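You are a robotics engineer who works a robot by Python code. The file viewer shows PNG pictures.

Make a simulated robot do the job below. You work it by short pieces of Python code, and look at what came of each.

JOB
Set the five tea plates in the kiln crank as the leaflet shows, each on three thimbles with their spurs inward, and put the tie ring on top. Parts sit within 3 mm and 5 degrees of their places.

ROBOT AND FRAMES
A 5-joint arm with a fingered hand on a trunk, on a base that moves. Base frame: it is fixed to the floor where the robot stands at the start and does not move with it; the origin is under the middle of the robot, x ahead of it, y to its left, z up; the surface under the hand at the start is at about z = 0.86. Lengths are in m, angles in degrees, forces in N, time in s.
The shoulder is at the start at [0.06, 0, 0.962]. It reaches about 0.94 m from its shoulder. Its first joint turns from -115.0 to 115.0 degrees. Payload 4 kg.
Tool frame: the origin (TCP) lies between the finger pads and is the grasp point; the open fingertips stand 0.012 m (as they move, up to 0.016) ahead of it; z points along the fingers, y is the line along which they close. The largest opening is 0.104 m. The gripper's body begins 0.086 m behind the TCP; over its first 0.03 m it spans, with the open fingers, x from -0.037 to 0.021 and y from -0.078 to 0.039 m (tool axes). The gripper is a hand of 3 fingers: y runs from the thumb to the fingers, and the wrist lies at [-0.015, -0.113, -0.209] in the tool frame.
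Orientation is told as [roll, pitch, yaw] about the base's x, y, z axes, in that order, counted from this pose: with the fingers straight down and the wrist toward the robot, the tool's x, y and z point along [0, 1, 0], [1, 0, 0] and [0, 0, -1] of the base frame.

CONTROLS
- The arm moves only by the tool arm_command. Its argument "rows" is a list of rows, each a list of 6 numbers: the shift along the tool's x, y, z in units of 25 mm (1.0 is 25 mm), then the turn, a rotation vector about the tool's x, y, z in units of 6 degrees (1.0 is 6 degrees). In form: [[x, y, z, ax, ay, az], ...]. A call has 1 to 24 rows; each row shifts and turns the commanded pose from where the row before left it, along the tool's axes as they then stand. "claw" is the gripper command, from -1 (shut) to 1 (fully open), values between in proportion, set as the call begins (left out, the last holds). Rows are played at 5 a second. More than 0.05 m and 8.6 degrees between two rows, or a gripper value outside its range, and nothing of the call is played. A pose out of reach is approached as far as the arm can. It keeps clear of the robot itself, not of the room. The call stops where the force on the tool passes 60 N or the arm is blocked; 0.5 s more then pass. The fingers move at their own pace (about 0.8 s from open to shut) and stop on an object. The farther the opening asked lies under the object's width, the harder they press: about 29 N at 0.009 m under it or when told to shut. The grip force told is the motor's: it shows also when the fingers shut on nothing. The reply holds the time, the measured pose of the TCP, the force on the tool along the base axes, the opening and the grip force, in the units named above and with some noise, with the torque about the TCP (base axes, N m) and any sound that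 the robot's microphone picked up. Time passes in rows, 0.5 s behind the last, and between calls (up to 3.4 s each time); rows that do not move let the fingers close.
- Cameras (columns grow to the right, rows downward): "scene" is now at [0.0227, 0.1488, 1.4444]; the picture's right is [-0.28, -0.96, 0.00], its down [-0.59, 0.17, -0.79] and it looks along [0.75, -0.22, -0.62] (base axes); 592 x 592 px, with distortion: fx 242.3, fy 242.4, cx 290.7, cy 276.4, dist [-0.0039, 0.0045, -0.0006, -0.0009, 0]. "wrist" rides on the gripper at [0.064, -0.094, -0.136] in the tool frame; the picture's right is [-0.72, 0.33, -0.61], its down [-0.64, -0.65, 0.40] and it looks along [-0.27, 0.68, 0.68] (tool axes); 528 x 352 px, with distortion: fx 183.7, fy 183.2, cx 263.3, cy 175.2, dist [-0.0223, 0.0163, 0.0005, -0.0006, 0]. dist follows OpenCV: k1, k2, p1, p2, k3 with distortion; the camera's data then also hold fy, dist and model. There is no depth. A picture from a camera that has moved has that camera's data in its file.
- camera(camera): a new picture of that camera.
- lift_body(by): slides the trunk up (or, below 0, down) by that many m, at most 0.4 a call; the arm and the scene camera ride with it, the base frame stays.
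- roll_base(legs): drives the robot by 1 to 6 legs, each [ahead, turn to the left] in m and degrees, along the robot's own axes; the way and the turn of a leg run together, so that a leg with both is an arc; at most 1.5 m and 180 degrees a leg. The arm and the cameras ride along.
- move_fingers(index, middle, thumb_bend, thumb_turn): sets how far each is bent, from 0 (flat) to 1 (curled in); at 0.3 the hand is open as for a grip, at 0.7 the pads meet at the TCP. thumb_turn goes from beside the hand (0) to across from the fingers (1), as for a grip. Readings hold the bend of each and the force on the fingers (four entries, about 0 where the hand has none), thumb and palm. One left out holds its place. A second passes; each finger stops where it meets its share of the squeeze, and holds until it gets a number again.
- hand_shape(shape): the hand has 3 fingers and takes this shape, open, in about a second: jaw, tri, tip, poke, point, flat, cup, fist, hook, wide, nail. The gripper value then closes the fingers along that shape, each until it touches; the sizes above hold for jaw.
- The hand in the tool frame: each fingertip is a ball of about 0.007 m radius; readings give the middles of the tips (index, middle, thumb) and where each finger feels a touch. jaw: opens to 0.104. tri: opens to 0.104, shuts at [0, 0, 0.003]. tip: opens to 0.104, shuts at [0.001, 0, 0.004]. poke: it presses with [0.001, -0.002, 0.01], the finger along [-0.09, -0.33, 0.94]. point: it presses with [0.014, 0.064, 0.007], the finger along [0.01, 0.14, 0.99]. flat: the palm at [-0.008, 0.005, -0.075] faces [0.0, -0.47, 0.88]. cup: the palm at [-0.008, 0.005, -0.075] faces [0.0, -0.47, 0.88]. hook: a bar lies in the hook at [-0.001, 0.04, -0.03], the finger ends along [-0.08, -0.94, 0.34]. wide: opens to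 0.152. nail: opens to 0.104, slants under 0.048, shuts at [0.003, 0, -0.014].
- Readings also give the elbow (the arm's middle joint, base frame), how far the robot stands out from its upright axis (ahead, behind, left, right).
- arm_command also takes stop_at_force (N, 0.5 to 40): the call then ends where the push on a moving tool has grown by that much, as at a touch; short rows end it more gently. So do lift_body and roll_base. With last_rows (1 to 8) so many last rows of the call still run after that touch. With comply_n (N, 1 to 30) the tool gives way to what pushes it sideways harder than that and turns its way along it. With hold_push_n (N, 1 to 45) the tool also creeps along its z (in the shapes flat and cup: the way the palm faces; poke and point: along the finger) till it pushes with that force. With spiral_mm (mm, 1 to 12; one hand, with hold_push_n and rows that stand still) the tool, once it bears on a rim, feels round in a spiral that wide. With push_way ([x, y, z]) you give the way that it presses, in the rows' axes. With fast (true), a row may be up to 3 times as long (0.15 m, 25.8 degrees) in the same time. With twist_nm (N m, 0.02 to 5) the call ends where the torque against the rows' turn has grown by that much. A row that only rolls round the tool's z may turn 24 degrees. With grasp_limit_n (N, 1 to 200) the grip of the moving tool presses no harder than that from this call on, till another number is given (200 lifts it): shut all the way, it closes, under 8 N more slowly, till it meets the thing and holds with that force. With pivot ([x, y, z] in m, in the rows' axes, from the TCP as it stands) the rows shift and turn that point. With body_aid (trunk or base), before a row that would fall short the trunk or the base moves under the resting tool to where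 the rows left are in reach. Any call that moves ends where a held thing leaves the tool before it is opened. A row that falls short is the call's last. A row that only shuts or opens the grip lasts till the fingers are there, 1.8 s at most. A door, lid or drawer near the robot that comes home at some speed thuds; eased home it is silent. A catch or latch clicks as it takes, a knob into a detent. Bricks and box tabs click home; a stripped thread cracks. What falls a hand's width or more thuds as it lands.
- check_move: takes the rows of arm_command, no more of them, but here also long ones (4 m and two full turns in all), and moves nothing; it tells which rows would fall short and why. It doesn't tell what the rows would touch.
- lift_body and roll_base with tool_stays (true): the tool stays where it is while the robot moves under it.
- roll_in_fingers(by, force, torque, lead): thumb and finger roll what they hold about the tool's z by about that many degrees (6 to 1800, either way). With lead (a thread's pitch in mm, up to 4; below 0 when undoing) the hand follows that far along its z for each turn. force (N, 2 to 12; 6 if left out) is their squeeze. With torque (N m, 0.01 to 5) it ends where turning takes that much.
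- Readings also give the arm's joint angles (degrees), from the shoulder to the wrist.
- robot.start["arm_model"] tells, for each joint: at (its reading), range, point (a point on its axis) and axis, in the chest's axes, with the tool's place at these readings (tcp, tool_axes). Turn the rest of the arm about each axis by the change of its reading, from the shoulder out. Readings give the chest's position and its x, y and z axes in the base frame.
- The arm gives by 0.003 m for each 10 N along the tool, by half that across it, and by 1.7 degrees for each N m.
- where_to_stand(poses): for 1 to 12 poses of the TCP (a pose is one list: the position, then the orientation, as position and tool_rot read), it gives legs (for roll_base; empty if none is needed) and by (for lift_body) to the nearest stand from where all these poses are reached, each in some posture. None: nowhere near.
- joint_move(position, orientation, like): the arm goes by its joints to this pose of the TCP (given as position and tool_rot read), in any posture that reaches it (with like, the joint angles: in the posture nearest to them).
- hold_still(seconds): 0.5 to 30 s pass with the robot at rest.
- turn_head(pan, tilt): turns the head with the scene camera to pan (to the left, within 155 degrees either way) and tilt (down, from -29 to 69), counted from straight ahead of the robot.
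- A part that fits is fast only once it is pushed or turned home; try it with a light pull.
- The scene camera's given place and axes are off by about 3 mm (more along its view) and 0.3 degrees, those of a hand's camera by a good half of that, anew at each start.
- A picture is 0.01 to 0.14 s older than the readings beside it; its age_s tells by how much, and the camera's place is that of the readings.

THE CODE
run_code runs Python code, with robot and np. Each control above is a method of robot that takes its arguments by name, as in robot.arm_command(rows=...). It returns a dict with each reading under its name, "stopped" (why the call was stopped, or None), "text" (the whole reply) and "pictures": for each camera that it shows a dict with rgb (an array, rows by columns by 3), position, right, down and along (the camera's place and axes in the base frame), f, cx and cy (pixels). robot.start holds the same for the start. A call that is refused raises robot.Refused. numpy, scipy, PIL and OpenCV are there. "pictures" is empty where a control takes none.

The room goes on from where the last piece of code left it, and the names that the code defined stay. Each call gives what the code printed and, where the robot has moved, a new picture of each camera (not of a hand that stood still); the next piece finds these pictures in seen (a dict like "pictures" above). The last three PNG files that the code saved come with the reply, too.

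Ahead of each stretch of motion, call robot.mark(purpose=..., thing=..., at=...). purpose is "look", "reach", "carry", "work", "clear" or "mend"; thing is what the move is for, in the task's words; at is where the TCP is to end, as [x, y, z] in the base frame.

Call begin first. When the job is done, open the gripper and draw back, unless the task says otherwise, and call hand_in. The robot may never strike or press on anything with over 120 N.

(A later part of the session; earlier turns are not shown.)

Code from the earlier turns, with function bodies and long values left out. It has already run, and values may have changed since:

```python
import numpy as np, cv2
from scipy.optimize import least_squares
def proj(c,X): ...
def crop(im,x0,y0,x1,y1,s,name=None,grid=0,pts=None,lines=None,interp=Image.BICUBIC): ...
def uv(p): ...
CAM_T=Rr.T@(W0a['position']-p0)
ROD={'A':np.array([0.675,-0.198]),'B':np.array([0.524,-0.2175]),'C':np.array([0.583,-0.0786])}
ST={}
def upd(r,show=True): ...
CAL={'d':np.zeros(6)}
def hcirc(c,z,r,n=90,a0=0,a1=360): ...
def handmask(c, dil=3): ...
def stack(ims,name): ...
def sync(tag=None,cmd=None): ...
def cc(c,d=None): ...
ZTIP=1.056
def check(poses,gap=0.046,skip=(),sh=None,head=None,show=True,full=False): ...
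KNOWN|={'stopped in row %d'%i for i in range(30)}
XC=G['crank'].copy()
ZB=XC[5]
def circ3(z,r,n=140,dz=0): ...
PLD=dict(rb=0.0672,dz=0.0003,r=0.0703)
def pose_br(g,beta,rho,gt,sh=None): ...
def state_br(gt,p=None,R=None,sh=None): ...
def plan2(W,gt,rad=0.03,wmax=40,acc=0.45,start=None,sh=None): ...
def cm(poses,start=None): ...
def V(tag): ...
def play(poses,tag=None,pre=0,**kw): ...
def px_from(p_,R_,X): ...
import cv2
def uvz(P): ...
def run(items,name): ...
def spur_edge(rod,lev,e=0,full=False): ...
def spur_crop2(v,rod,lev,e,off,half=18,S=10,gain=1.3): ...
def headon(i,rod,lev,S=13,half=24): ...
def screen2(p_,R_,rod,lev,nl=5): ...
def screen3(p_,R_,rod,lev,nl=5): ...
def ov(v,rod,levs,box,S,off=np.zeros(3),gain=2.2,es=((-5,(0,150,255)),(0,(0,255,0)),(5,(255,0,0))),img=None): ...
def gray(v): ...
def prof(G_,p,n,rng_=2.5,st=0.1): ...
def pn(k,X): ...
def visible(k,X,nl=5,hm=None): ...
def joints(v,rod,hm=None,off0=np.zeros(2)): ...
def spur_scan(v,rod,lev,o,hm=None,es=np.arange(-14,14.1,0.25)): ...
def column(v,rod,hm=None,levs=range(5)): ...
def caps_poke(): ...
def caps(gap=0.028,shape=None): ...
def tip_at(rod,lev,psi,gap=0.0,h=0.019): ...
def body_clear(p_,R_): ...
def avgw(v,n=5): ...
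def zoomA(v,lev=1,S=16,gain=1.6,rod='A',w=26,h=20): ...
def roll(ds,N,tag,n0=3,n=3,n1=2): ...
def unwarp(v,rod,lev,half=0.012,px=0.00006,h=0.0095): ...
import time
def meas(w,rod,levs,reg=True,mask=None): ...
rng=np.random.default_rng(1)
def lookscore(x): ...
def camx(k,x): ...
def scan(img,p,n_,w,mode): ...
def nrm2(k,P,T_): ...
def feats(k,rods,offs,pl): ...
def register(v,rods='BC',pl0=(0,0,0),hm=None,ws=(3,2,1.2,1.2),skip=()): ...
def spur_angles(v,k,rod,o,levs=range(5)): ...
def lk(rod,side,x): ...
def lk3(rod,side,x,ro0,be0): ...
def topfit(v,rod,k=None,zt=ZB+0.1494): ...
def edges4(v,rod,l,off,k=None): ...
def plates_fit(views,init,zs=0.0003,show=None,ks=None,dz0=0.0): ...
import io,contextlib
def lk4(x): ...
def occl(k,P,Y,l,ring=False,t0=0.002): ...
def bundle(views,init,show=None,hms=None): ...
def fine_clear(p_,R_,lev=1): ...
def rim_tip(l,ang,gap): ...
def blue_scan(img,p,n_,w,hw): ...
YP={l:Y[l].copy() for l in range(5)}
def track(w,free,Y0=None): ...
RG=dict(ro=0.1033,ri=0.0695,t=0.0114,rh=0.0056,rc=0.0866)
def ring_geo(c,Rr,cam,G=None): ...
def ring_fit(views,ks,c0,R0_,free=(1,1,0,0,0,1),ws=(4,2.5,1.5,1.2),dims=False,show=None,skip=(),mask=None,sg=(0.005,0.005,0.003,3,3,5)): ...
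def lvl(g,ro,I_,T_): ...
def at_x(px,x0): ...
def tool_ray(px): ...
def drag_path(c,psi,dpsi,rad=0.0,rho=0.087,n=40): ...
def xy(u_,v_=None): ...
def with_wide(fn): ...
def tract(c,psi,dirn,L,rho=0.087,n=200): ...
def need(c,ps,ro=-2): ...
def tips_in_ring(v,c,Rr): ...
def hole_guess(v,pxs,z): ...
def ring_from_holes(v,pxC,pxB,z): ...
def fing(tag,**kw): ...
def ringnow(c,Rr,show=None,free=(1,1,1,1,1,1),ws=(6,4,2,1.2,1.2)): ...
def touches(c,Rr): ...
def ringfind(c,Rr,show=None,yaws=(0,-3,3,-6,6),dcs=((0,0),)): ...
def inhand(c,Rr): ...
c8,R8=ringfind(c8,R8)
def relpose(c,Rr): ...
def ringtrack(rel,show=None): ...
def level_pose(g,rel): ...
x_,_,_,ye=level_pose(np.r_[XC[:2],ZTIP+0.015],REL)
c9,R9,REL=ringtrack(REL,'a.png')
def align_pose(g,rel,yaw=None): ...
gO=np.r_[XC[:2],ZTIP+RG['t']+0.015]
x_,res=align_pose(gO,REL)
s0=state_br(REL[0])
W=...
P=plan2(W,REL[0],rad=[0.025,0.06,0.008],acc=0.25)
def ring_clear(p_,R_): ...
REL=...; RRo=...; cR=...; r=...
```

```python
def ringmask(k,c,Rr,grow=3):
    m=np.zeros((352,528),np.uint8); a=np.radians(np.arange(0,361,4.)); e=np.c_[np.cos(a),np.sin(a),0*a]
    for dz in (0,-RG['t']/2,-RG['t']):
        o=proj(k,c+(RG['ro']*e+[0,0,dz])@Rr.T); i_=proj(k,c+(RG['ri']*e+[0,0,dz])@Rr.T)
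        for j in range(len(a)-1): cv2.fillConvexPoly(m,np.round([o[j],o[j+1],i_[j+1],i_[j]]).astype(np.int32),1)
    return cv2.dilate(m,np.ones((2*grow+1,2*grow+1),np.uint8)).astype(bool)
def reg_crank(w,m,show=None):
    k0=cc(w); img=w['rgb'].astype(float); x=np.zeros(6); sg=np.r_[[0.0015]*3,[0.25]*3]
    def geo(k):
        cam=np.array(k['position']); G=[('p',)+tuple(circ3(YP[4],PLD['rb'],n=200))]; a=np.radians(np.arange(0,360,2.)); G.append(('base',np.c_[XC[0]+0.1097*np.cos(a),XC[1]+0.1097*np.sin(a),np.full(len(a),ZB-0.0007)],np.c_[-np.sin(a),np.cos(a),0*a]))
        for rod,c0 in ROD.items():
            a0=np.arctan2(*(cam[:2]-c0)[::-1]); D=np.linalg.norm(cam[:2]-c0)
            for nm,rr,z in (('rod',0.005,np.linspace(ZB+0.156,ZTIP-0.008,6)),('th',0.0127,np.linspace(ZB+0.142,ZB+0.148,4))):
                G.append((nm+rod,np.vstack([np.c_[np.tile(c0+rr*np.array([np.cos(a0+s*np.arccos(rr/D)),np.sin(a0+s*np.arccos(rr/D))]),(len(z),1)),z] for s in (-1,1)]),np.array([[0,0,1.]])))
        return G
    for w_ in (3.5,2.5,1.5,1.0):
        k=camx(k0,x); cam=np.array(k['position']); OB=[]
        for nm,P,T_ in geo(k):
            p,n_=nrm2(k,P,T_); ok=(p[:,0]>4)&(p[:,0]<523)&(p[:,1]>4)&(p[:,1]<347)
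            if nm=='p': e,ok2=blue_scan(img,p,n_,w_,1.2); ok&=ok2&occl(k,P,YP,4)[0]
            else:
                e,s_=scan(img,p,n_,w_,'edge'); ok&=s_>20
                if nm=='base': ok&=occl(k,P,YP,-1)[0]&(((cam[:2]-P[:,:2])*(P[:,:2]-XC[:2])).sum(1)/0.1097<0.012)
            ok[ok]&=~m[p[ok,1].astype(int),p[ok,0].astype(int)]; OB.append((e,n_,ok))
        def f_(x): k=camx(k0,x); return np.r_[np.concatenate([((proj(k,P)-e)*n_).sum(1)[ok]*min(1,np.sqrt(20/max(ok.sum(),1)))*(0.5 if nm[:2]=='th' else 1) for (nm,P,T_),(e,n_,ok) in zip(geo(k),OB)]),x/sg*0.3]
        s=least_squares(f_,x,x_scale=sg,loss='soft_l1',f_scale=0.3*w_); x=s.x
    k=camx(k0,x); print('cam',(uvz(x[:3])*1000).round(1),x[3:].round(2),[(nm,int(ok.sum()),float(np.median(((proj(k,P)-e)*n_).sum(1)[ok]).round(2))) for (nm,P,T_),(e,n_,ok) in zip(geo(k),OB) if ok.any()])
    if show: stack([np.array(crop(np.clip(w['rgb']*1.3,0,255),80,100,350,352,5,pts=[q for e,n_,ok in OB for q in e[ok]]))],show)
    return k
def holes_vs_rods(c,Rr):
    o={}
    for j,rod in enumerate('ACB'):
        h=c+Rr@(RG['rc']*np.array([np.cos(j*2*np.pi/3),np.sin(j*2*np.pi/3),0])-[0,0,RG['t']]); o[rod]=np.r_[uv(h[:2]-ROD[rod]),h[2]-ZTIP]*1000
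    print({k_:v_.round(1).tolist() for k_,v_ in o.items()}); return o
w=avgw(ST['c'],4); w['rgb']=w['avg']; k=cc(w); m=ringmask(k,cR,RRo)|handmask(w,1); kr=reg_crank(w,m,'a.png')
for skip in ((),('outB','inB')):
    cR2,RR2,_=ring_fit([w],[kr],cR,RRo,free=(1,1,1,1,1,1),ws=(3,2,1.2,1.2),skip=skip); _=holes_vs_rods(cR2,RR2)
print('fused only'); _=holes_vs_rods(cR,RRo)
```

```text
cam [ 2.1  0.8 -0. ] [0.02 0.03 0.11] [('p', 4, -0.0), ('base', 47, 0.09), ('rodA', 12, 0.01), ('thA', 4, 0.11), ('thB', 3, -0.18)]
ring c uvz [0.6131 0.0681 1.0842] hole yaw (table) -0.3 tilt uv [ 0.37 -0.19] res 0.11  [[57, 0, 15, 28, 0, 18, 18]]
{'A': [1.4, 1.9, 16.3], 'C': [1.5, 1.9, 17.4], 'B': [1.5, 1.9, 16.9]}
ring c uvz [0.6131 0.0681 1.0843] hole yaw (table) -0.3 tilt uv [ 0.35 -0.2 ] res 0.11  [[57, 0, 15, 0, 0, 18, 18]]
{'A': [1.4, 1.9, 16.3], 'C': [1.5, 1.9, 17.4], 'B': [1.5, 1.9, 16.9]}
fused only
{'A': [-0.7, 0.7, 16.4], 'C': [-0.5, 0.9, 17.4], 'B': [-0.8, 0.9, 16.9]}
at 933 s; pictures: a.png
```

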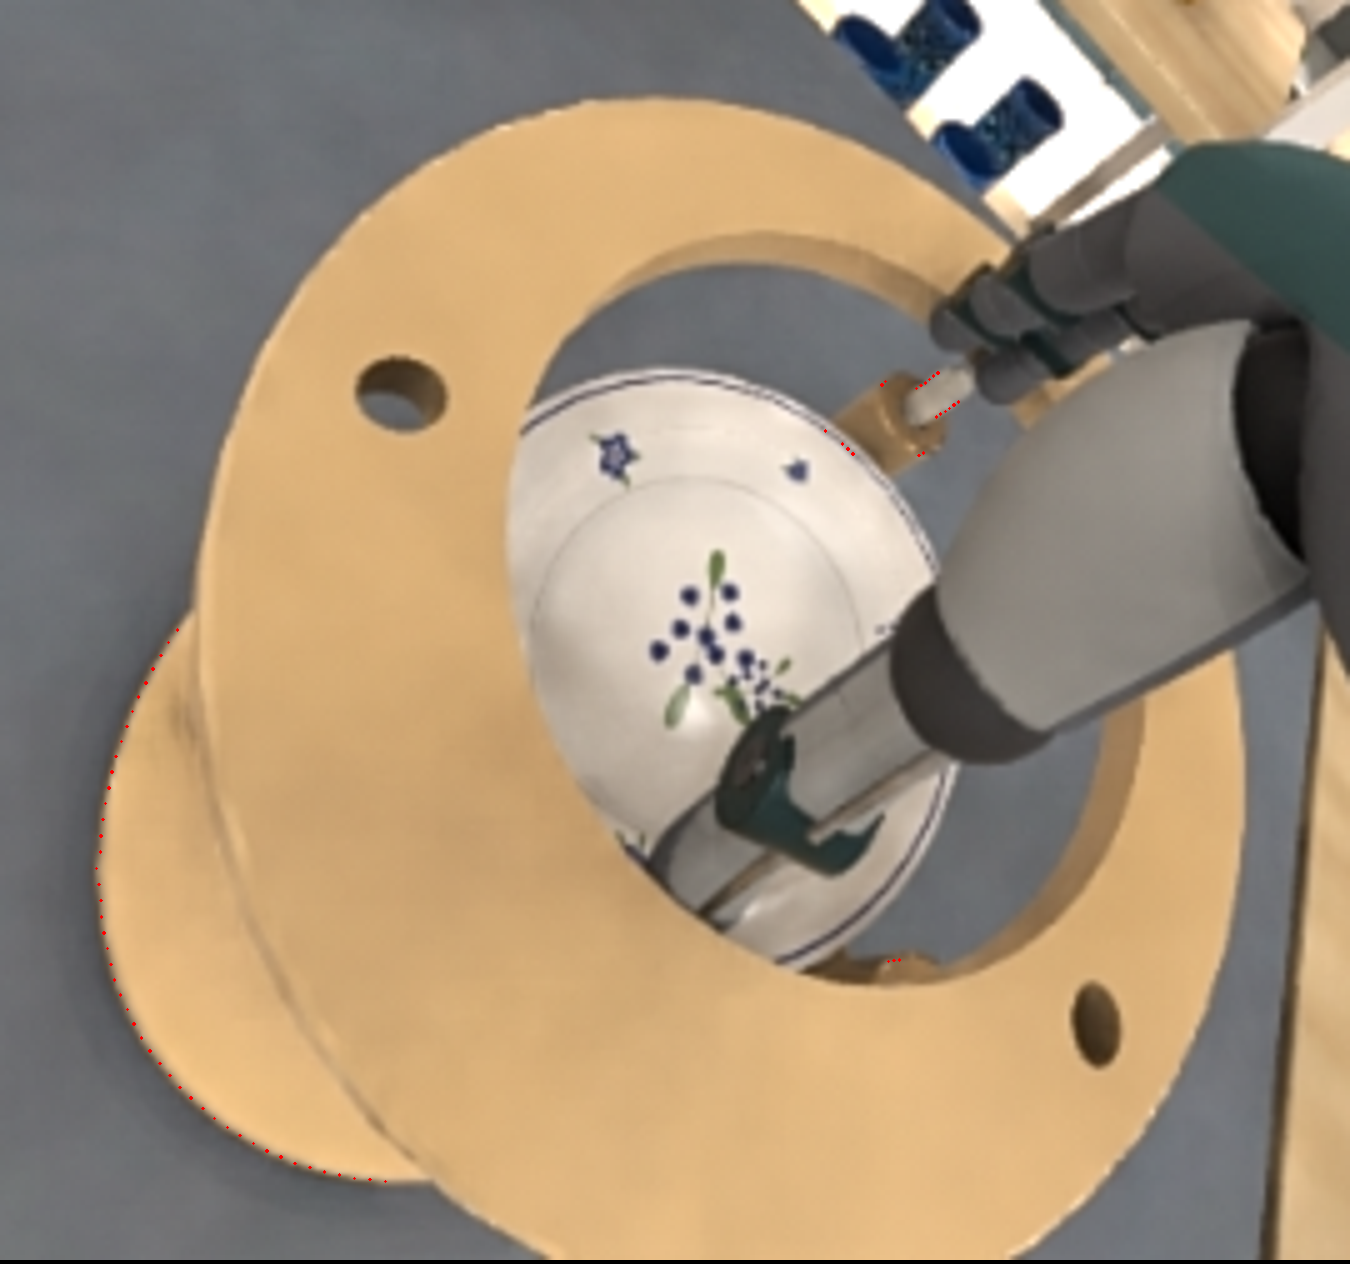

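```python
P_,T_=circ3(YP[4],PLD['rb'],n=100); p,n_=nrm2(kr,P_,T_); e,ok2=blue_scan(w['rgb'].astype(float),p,n_,2.0,1.2); oc=occl(kr,P_,YP,4)[0]; mm=m[p[:,1].astype(int),p[:,0].astype(int)]
print(ok2.sum(),oc.sum(),(~mm).sum(),(ok2&oc&~mm).sum(),np.round(((e-p)*n_).sum(1)[ok2&~mm],1))
im=np.clip(w['rgb']*1.3,0,255); im[m]*=0.6
stack([np.array(crop(im,160,140,330,320,7,pts=list(p)))],'a.png')
```

```text
6 100 31 2 [0. 0.]
at 933 s; pictures: a.png
```

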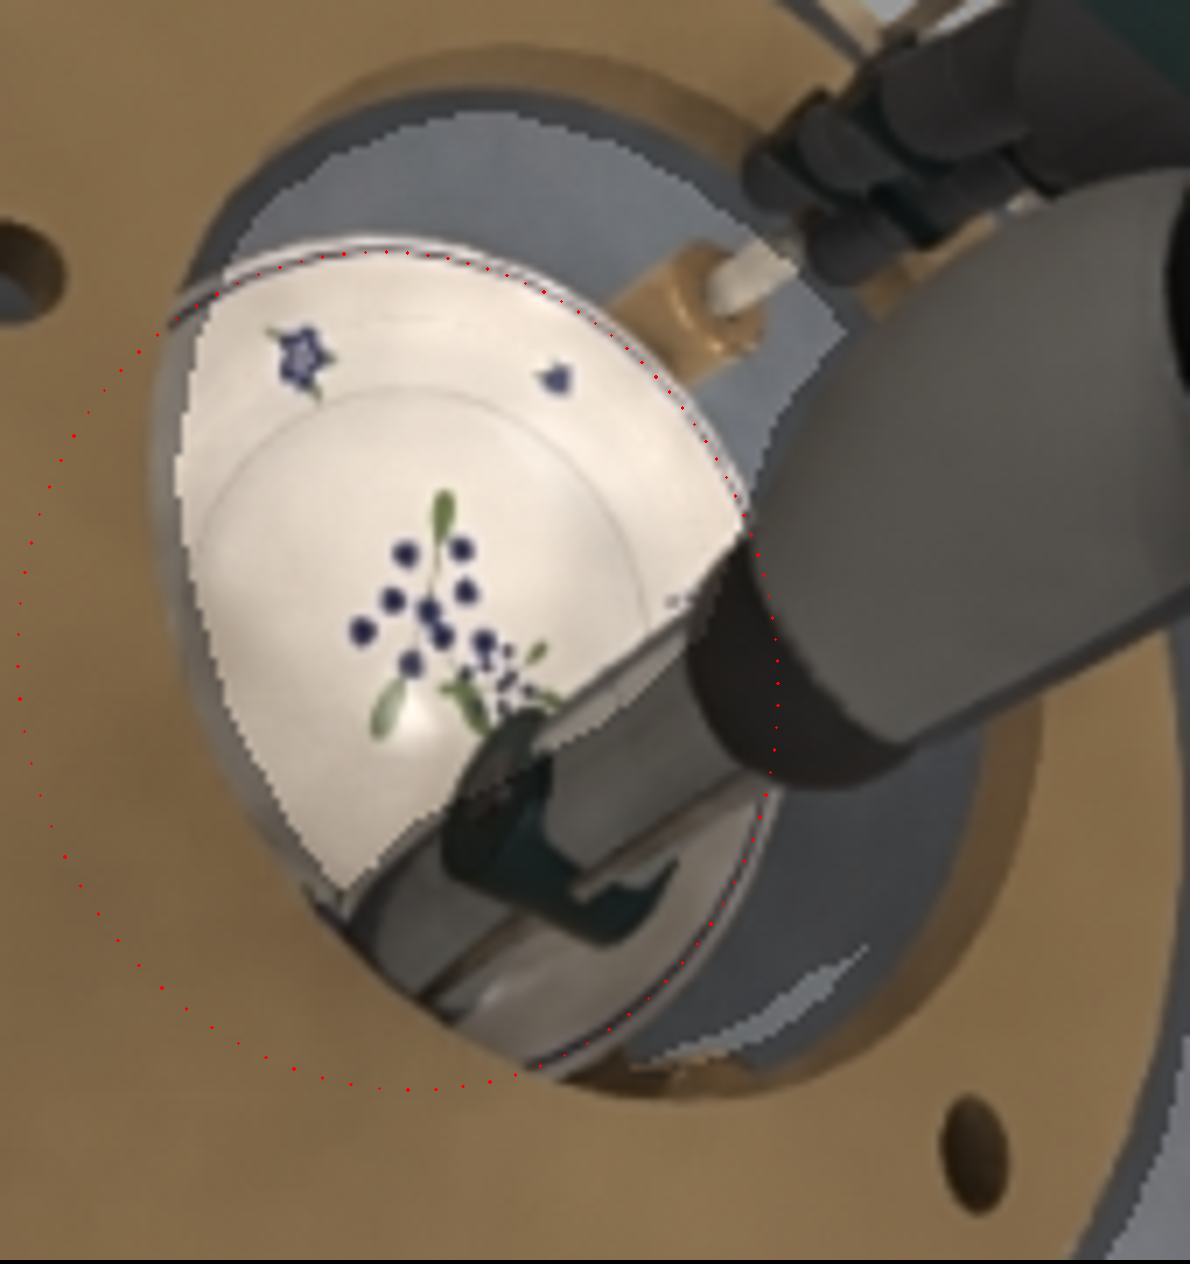

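```python
poly=np.array([[335,900],[360,870],[440,810],[455,750],[520,700],[560,700],[680,610],[735,530],[790,400],[850,320],[795,270],[735,190],[760,130],[830,80],[1190,0],[1190,620],[900,765],[820,805],[765,790],[690,850],[680,900],[620,955],[540,960],[470,1040]])/7+[160-0.5,140-0.5]
HR=np.zeros((352,528),np.uint8); cv2.fillPoly(HR,[np.round(poly).astype(np.int32)],1); HR=cv2.dilate(HR,np.ones((3,3),np.uint8)).astype(bool); HR[125:,330:]=True
def reg_crank(w,m,show=None,ws=(3,2,1.2,1.0)):
    k0=cc(w); img=w['rgb'].astype(float); x=np.zeros(7); sg=np.r_[[0.0015]*3,[0.25]*3,0.0005]
    def geo(k,dzw=0):
        cam=np.array(k['position']); G=[('p',)+tuple(circ3(YP[4],PLD['rb'],n=200)),('well',)+tuple(circ3(YP[4],0.0429,n=120,dz=-0.0092+dzw))]; a=np.radians(np.arange(0,360,2.)); G.append(('base',np.c_[XC[0]+0.1097*np.cos(a),XC[1]+0.1097*np.sin(a),np.full(len(a),ZB-0.0007)],np.c_[-np.sin(a),np.cos(a),0*a]))
        for rod,c0 in ROD.items():
            a0=np.arctan2(*(cam[:2]-c0)[::-1]); D=np.linalg.norm(cam[:2]-c0)
            for nm,rr,z in (('rod',0.005,np.linspace(ZB+0.156,ZTIP-0.008,6)),):
                G.append((nm+rod,np.vstack([np.c_[np.tile(c0+rr*np.array([np.cos(a0+s*np.arccos(rr/D)),np.sin(a0+s*np.arccos(rr/D))]),(len(z),1)),z] for s in (-1,1)]),np.array([[0,0,1.]])))
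        return G
    for w_ in ws:
        k=camx(k0,x); cam=np.array(k['position']); OB=[]
        for nm,P,T_ in geo(k,x[6]):
            p,n_=nrm2(k,P,T_); ok=(p[:,0]>4)&(p[:,0]<523)&(p[:,1]>4)&(p[:,1]<347)
            if nm in ('p','well'): e,s_=scan(img,p,n_,min(w_,1.6),'dark'); ok&=(s_>(10 if nm=='p' else 3))&occl(k,P,YP,4)[0]
            else:
                e,s_=scan(img,p,n_,w_,'edge'); ok&=s_>20
                if nm=='base': ok&=occl(k,P,YP,-1)[0]&(((cam[:2]-P[:,:2])*(P[:,:2]-XC[:2])).sum(1)/0.1097<0.012)
            ok[ok]&=~m[p[ok,1].astype(int),p[ok,0].astype(int)]; OB.append((e,n_,ok))
        def f_(x): k=camx(k0,x); return np.r_[np.concatenate([((proj(k,P)-e)*n_).sum(1)[ok]*min(1,np.sqrt(25/max(ok.sum(),1))) for (nm,P,T_),(e,n_,ok) in zip(geo(k,x[6]),OB)]),x/sg*0.3]
        s=least_squares(f_,x,x_scale=sg,loss='soft_l1',f_scale=0.3*w_); x=s.x
    k=camx(k0,x); print('cam',(uvz(x[:3])*1000).round(1),x[3:6].round(2),'well dz',(x[6]*1000).round(1),[(nm,int(ok.sum()),float(np.median(((proj(k,P)-e)*n_).sum(1)[ok]).round(2))) for (nm,P,T_),(e,n_,ok) in zip(geo(k,x[6]),OB) if ok.any()])
    if show: stack([np.array(crop(np.clip(w['rgb']*1.3,0,255),80,100,350,352,5,pts=[q for e,n_,ok in OB for q in e[ok]]))],show)
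    return k
kr=reg_crank(w,ringmask(k,cR,RRo,2)|HR,'a.png'); w['hm']=HR
cR2,RR2,_=ring_fit([w],[kr],cR,RRo,free=(1,1,1,1,1,1),ws=(3,2,1.2,1.2)); o=holes_vs_rods(cR2,RR2); print(w['src'],w['p'])
```

```text
cam [ 0.6  0.7 -0.1] [-0.09 -0.18  0.21] well dz 0.2 [('p', 88, 0.0), ('well', 60, -0.0), ('base', 48, 0.01), ('rodA', 12, 0.0)]
ring c uvz [0.6123 0.0681 1.0846] hole yaw (table) -0.2 tilt uv [ 0.11 -0.21] res 0.1  [[63, 0, 23, 35, 0, 18, 18]]
{'A': [0.6, 2.0, 17.0], 'C': [0.5, 1.8, 17.5], 'B': [0.8, 1.8, 17.0]}
(array([ 0.5904, -0.1641,  1.0824]), array([ 0.5915, -0.1638,  1.0833]), array([ 0.5914, -0.1634,  1.0824])) [ 0.5915 -0.1638  1.0833]
at 933 s; pictures: a.png
```

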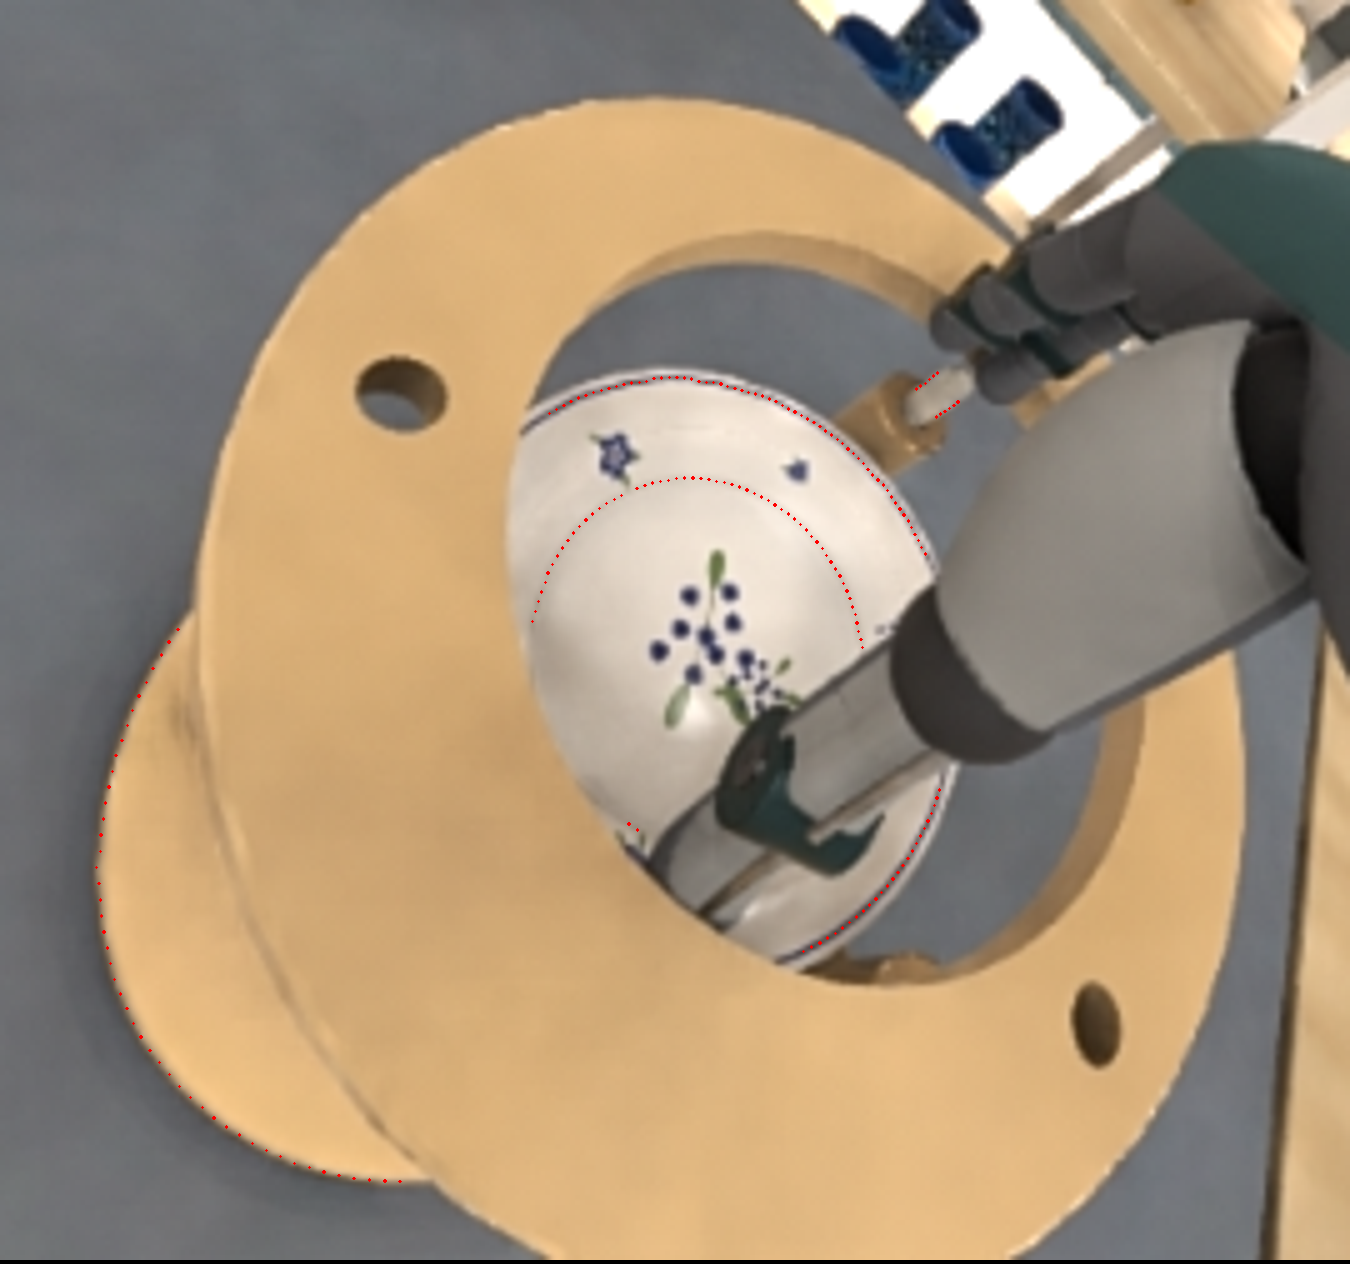

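```python
def mv(steps,tag,**kw):
    r=robot.arm_command(rows=[[float(x) for x in ST['R'].T@np.array(s_,float)/0.025]+[0,0,0] for s_ in steps],**kw); upd(r,False); sync(tag)
    print(r['t'],r['stopped'],'F',r.get('mean force') or r['wrist_force'],'T',r['ft_torque'],r['fingertips'],r['finger forces'],{k_:v_ for k_,v_ in r.items() if k_ not in KNOWN}); return r
def ringlook(show='a.png'):
    global REL
    w=avgw(ST['c'],3); w['rgb']=w['avg']; w['hm']=HR; k=cc(w); c,Rr=w['p']+w['R']@REL[0],w['R']@REL[1]
    with contextlib.redirect_stdout(io.StringIO()): c,Rr,_=ring_fit([w],[k],c,Rr,free=(1,1,1,1,1,1),ws=(4,2,1.2,1.2))
    REL=inhand(c,Rr); kr=reg_crank(w,ringmask(k,c,Rr,2)|HR); c,Rr,_=ring_fit([w],[kr],c,Rr,free=(1,1,1,1,1,1),ws=(2,1.2,1.2)); o=holes_vs_rods(c,Rr)
    pts=[q for q0 in ROD.values() for q in proj(kr,hcirc(q0,ZTIP,0.0023,8,0,360)[0])]
    stack([np.array(crop(np.clip(w['rgb']*1.3,0,255),110,110,340,340,5,pts=pts))],show); return c,Rr,o
d_=-xy(0.0007,0.0019)
r=mv([np.r_[d_*0.5,-0.004],np.r_[d_*0.5,-0.005],[0,0,-0.004],[0,0,-0.003],[0,0,-0.003]],'tipsR',stop_at_force=3)
c_,R_,o=ringlook()
```

```text
934.5 None F [-0.1, 0.1, -4.6] T [0.01, -0.02, 0.0] [[0.0047, 0.063, 0.0012], [-0.0133, 0.065, 0.0035], [0.0032, -0.0622, 0.0008]] [5.3, 11.0, 0.0, 0.1, 17.7, 0.0] {'stops so far': 1}
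in hand: centre mm [-2.2  0.9 -1.3] normal xy deg [1.39 2.47] hole dir -7.55
cam [ 0.1  1.1 -0.2] [-0.1  -0.19  0.06] well dz 0.1 [('p', 87, 0.0), ('well', 78, 0.0), ('base', 47, 0.1)]
ring c uvz [0.6109 0.0659 1.0641] hole yaw (table) -0.43 tilt uv [ 0.06 -0.04] res 0.1  [[63, 0, 32, 35, 0, 18, 18]]
{'A': [-0.7, -0.5, -3.3], 'C': [-0.5, -0.3, -3.2], 'B': [-0.9, -0.2, -3.3]}
at 934 s; pictures: scene, wrist, a.png
```

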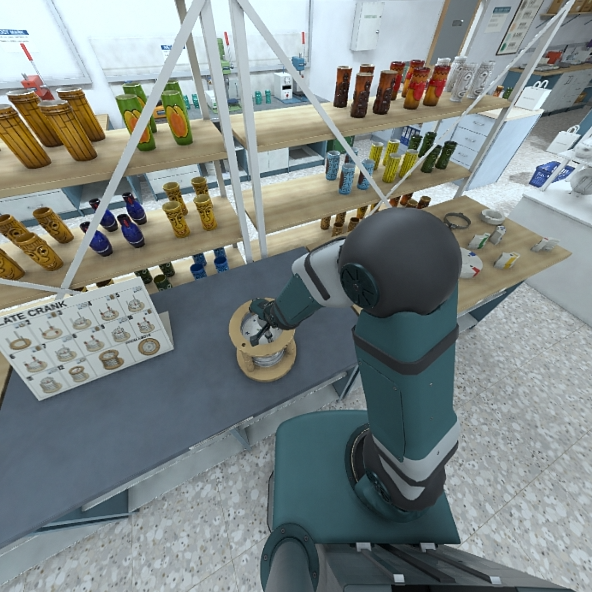

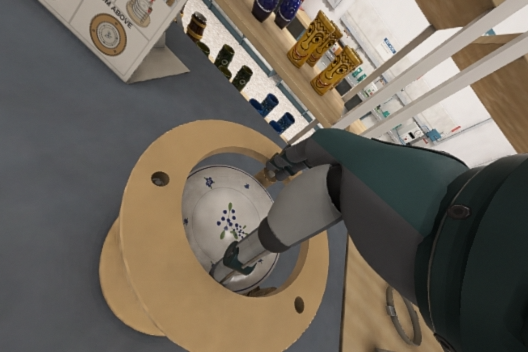

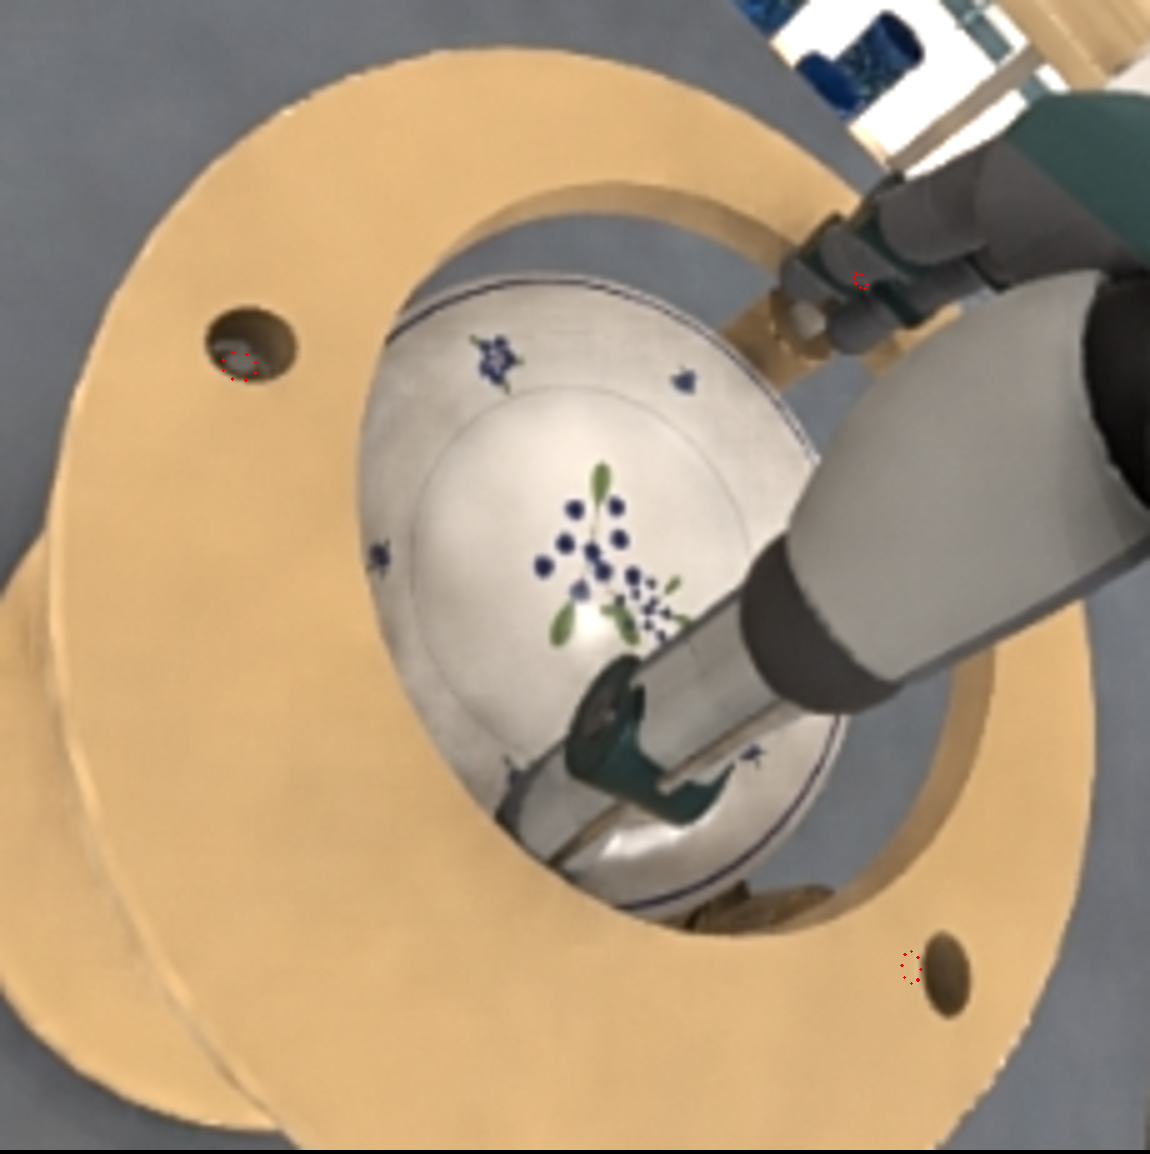

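```python
d_=xy(0.0006,0.00035)
r=mv([np.r_[d_,-0.002]]+[[0,0,-0.003]]*2+[[0,0,-0.004]]*2+[[0,0,-0.003],[0,0,-0.002],[0,0,-0.001],[0,0,-0.001]],'seatR',stop_at_force=5)
c_,R_,o=ringlook(); print('ring bottom above thimble tops mm',{k_:round(v_[2]+(ZTIP-ZB-0.15)*1000,1) for k_,v_ in o.items()})
```

```text
937.0 stopped in row 9: the force on the tool changed by as much as was asked; the commanded pose now lies on the row's line, as far along as the tool got F [0.2, 0.1, -1.6] T [-0.03, -0.05, -0.01] [[0.0047, 0.063, 0.0012], [-0.0133, 0.065, 0.0035], [0.0032, -0.0622, 0.0008]] [5.9, 11.6, 0.1, 0.0, 18.5, 0.0] {'stops so far': 1}
in hand: centre mm [-2.6  1.1 -1.5] normal xy deg [1.47 2.44] hole dir -7.33
cam [ 0.8  0.2 -0.3] [-0.12 -0.12  0.03] well dz -0.0 [('p', 82, 0.0), ('well', 72, -0.0), ('base', 47, 0.01)]
ring c uvz [0.6123 0.0657 1.0439] hole yaw (table) -0.24 tilt uv [-0.02  0.05] res 0.1  [[63, 0, 30, 19, 0, 10, 12]]
{'A': [0.7, -0.5, -23.5], 'C': [0.7, -0.7, -23.6], 'B': [0.8, -0.6, -23.5]}
ring bottom above thimble tops mm {'A': np.float64(0.6), 'C': np.float64(0.5), 'B': np.float64(0.6)}
at 937 s; pictures: scene, wrist, a.png
```

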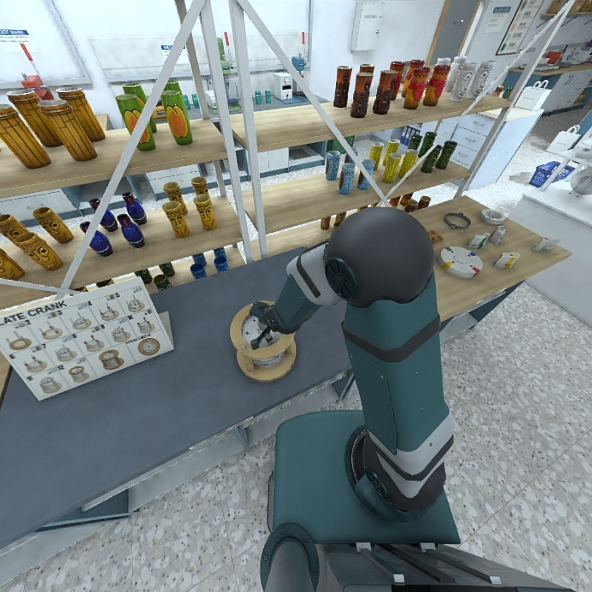

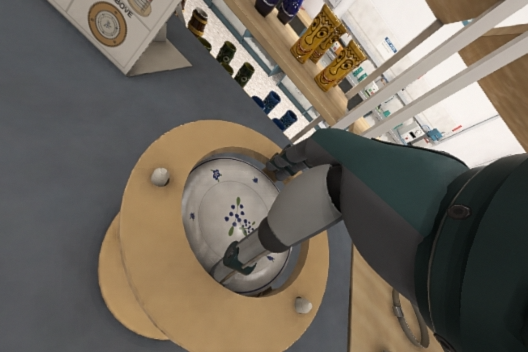

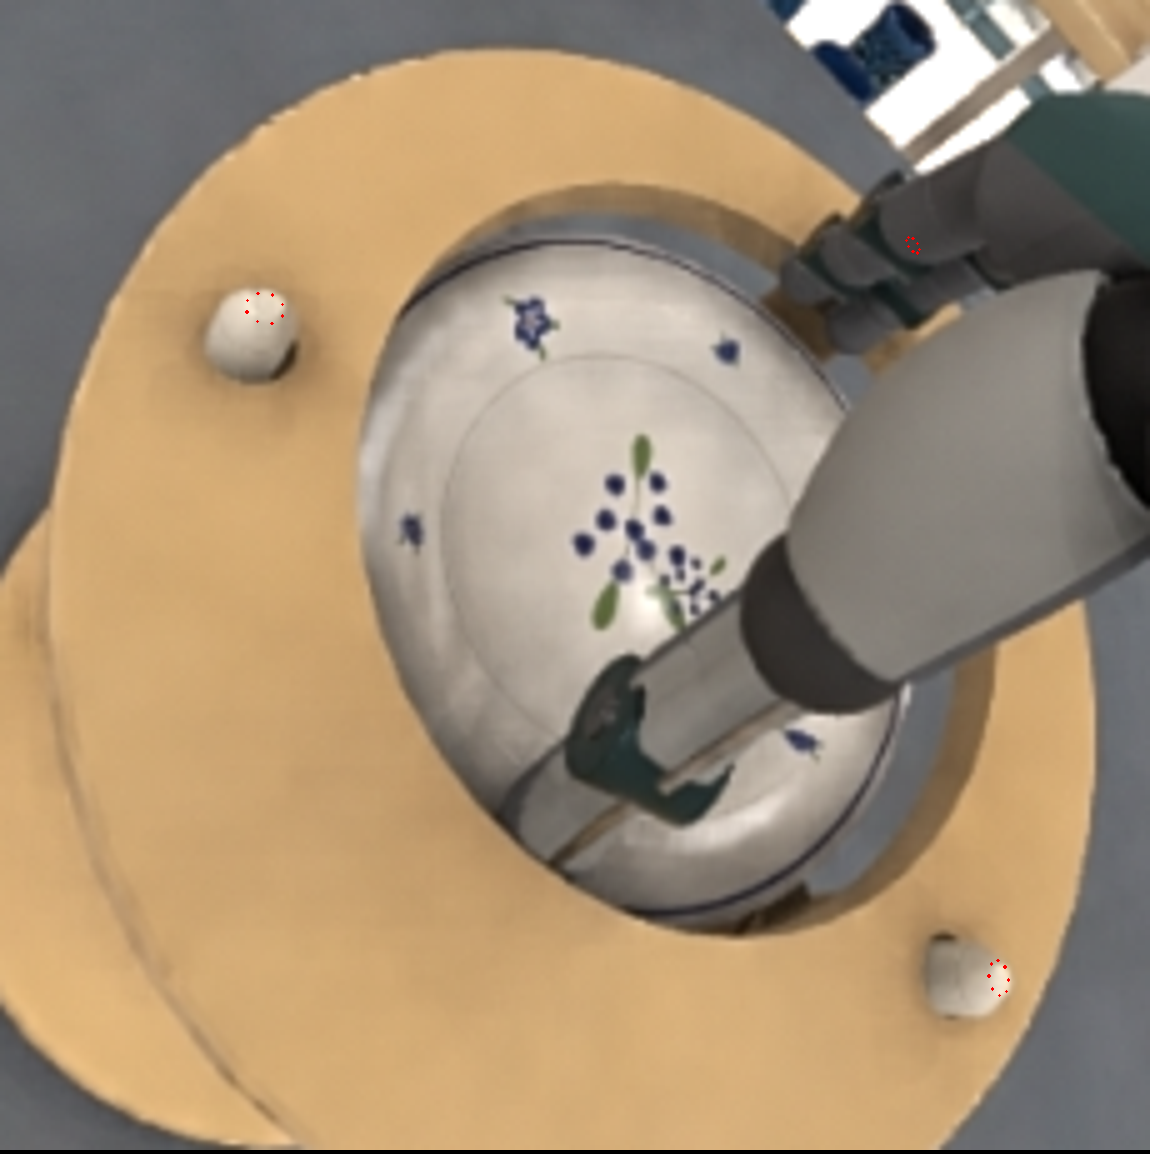

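```python
robot.mark(purpose='clear',thing='tie ring',at=[float(x) for x in ST['p']+[0,0,0.08]])
r=fing('easeR1',index=0.24,middle=0.275,thumb_bend=0.14)
print('net along grip',round(float(np.array(r['wrist_force'])@ST['R'][:,1]),1))
```

```text
938.3 None F [0.0, -0.4, 0.9] gap 0.1096 [[0.0052, 0.0638, 0.0002], [-0.0104, 0.0636, 0.003], [-0.0011, -0.0605, 0.0011]] [0.26, 0.27, 0.36, 0.98] [2.9, 0.1, 0.0, 0.0, 2.7, 0.0] [[0.0091, 0.0705, 0.004], None, [-0.0009, -0.0688, -0.0002]]
net along grip 0.1
at 938 s; pictures: scene, wrist
```

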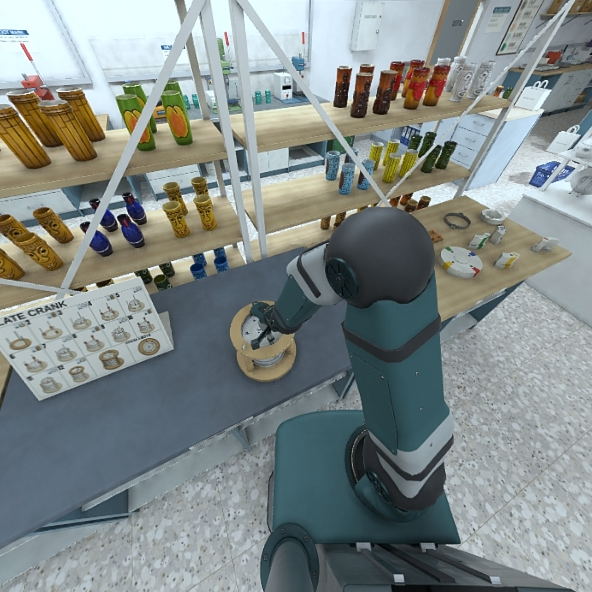

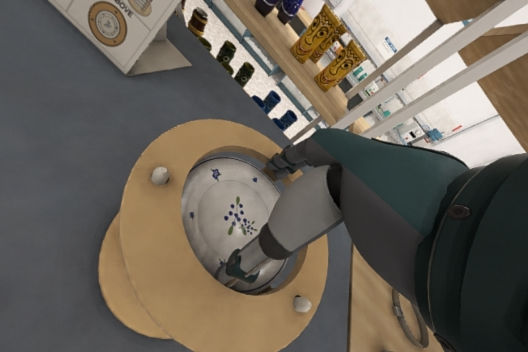

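```python
r=fing('relR',index=0.37,middle=0.37,thumb_bend=0.40,thumb_turn=0.98)
HW=handmask(V('hovR'),3); WT=np.array(V('hovR')['tips']); cur=state_br(np.zeros(3)); print(cur)
SPTS=np.vstack([hcirc(XC[:2],z,r_,10,0,360)[0] for z,r_ in ((ZB+0.02,0.1),(ZB+0.09,0.1),(ZB+0.16,0.104))])
sv=ST['ptips'].copy(); ST['ptips']=WT; C_=[]; t0=time.time()
while time.time()-t0<25:
    tcp=np.r_[xy(rng.uniform(0.55,0.8),rng.uniform(-0.2,0.3)),rng.uniform(1.0,1.2)]; be=rng.uniform(15,65); ro=rng.uniform(-120,60)
    try: p_,R_=pose_br(tcp,be,ro,np.zeros(3))[:2]
    except Exception: continue
    cam=p_+R_@CAM_T; dd=SPTS-cam; dd/=np.linalg.norm(dd,axis=1)[:,None]
    if (dd@(R_@CAL['Rct'][:,2])).min()<0.5: continue
    px=px_from(p_,R_,SPTS); ins=(px[:,0]>5)&(px[:,0]<522)&(px[:,1]>5)&(px[:,1]<346); ins[ins]&=~HW[px[ins,1].astype(int),px[ins,0].astype(int)]
    if ins.mean()<0.93: continue
    c_=fine_clear(p_,R_)
    if c_[0]<90 or c_[2][3]>143: continue
    el=np.degrees(np.arctan2(cam[2]-0.98,np.linalg.norm(cam[:2]-XC[:2]))); C_.append((el+60*np.linalg.norm(tcp-cur[:3])+0.08*abs(ro-cur[4]),el,tcp,be,ro,c_[:2],cam))
ST['ptips']=sv; C_.sort(key=lambda c:c[0]); print(len(C_))
for c_ in C_[:6]: print(round(c_[0]),'elev',round(c_[1]),'tcp',uvz(c_[2]).round(3),round(c_[3]),round(c_[4]),c_[5],'cam',uvz(c_[6]).round(3))
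```

```text
939.2 None F [0.6, -0.2, -0.6] gap 0.0861 [[0.008, 0.0543, 0.0039], [-0.0113, 0.0495, 0.0031], [0.0033, -0.0468, 0.0031]] [0.34, 0.37, 0.4, 0.97] [0.0, 0.0, 0.0, 0.0, 0.1, 0.1] None
[ 0.5901 -0.1656  1.0426 39.2083  2.2183]
909
65 elev 57 tcp [0.577 0.049 1.127] 39 -32 (90.1, 'rodA:ftip') cam [0.442 0.083 1.237]
66 elev 57 tcp [0.596 0.076 1.138] 45 -32 (91.6, 'rodB:ttip') cam [0.449 0.1   1.235]
66 elev 56 tcp [0.576 0.054 1.143] 39 -41 (100.4, 'rodC:ftip') cam [0.435 0.078 1.248]
67 elev 56 tcp [0.587 0.115 1.169] 49 -37 (128.1, 'rodB:ttip') cam [0.431 0.118 1.253]
67 elev 54 tcp [0.57  0.119 1.15 ] 38 -62 (91.1, 'rodC:ftip') cam [0.423 0.097 1.247]
68 elev 56 tcp [0.559 0.12  1.175] 41 -35 (130.2, 'rodC:ftip') cam [0.416 0.125 1.279]
at 939 s; pictures: scene, wrist
```

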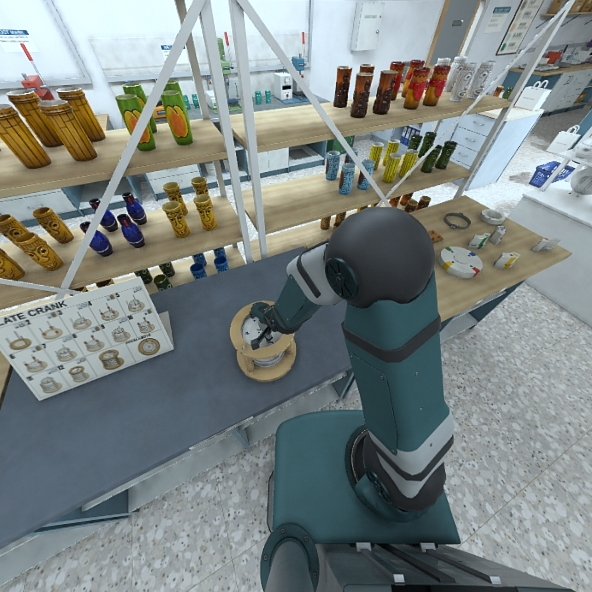

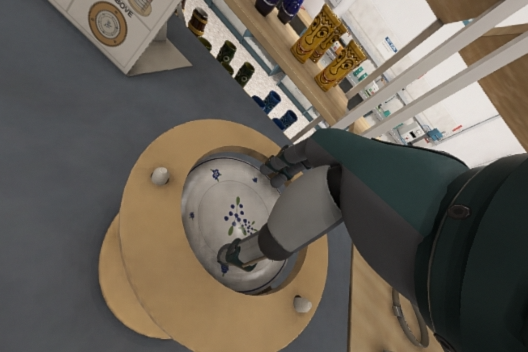

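```python
for c_ in sorted(C_,key=lambda c:c[1]+25*np.linalg.norm(c[2]-cur[:3])+0.03*abs(c[4]))[:10]: print('elev',round(c_[1]),'tcp',uvz(c_[2]).round(3),round(c_[3]),round(c_[4]),c_[5],'cam',uvz(c_[6]).round(3))
```

```text
elev 54 tcp [0.57  0.119 1.15 ] 38 -62 (91.1, 'rodC:ftip') cam [0.423 0.097 1.247]
elev 57 tcp [0.577 0.049 1.127] 39 -32 (90.1, 'rodA:ftip') cam [0.442 0.083 1.237]
elev 56 tcp [0.587 0.115 1.169] 49 -37 (128.1, 'rodB:ttip') cam [0.431 0.118 1.253]
elev 56 tcp [0.576 0.054 1.143] 39 -41 (100.4, 'rodC:ftip') cam [0.435 0.078 1.248]
elev 57 tcp [0.596 0.076 1.138] 45 -32 (91.6, 'rodB:ttip') cam [0.449 0.1   1.235]
elev 56 tcp [0.559 0.12  1.175] 41 -35 (130.2, 'rodC:ftip') cam [0.416 0.125 1.279]
elev 55 tcp [ 0.6   -0.023  1.149] 44 -58 (94.2, 'rodA:ftip') cam [0.447 0.01  1.232]
elev 55 tcp [ 0.583 -0.07   1.153] 36 -66 (90.6, 'rodB:ftip') cam [ 0.442 -0.03   1.253]
elev 55 tcp [ 0.606 -0.044  1.144] 43 -60 (91.6, 'rodA:ftip') cam [ 0.455 -0.006  1.23 ]
elev 56 tcp [0.557 0.132 1.154] 32 -66 (94.6, 'rodC:ftip') cam [0.421 0.103 1.265]
at 939 s; pictures: none, as the robot has not moved
```

```python
Z3=np.zeros(3); W=[[*(cur[:3]+[0,0,0.065]),cur[3],cur[4],0.10],[*xy(0.587,0.10),1.165,46,-37,0.14]]
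P=plan2(W,Z3,rad=0.02); n1=next(i for i,p in enumerate(P) if p[0][2]>cur[2]+0.04)+1
sv=ST['ptips'].copy(); print([fine_clear(*p)[0] for p in P[:n1]]); ST['ptips']=WT; cl=[fine_clear(*p) for p in P[n1-1:]]; ST['ptips']=sv; print([c_[0] for c_ in cl],max(c_[2][3] for c_ in cl)); cm(P)
robot.mark(purpose='clear',thing='tie ring',at=[float(x) for x in P[-1][0]])
r=play(P[:n1],'outR0')
if not r['stopped']: r=play(P[n1:],'outR',claw=1.0)
ST['ptips']=np.array(r['fingertips']); print(r['shape'],r['finger_gap'],r['finger forces'])
v=avgw(ST['c'],8); v['rgb']=v['avg']; v['hm']=handmask(v,2)
stack([np.array(crop(np.clip(v['avg']*1.3,0,255).astype(np.uint8),0,0,528,352,3))],'a.png')
```

```text
[14.8, 27.4, 36.7]
[38.6, 59.0, 75.3, 90.0, 100.0, 106.7, 114.2, 120.3, 122.4] 141.43150553688756
every row is in reach
fingertips at the last pose, as now bent (base frame): [[0.631, -0.1, 1.16], [0.633, -0.117, 1.168], [0.539, -0.144, 1.159]]
t 940.3 F [0.6, 0.1, 0.7] gap 0.0863 0.0  {'stops so far': 1}
  err mm [-0.5  0.2 -0.2] deg [ 0.11 -0.07  0.04]
t 942.5 F [-0.4, 0.2, -0.3] gap 0.1519 0.1  {'stops so far': 1}
  err mm [ 1.3  0.4 -0.7] deg [-0.1  -0.01  0.19]
wide 0.1519 [0.0, 0.0, 0.0, 0.0, 0.0, 0.0]
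at 942 s; pictures: scene, wrist, a.png
```

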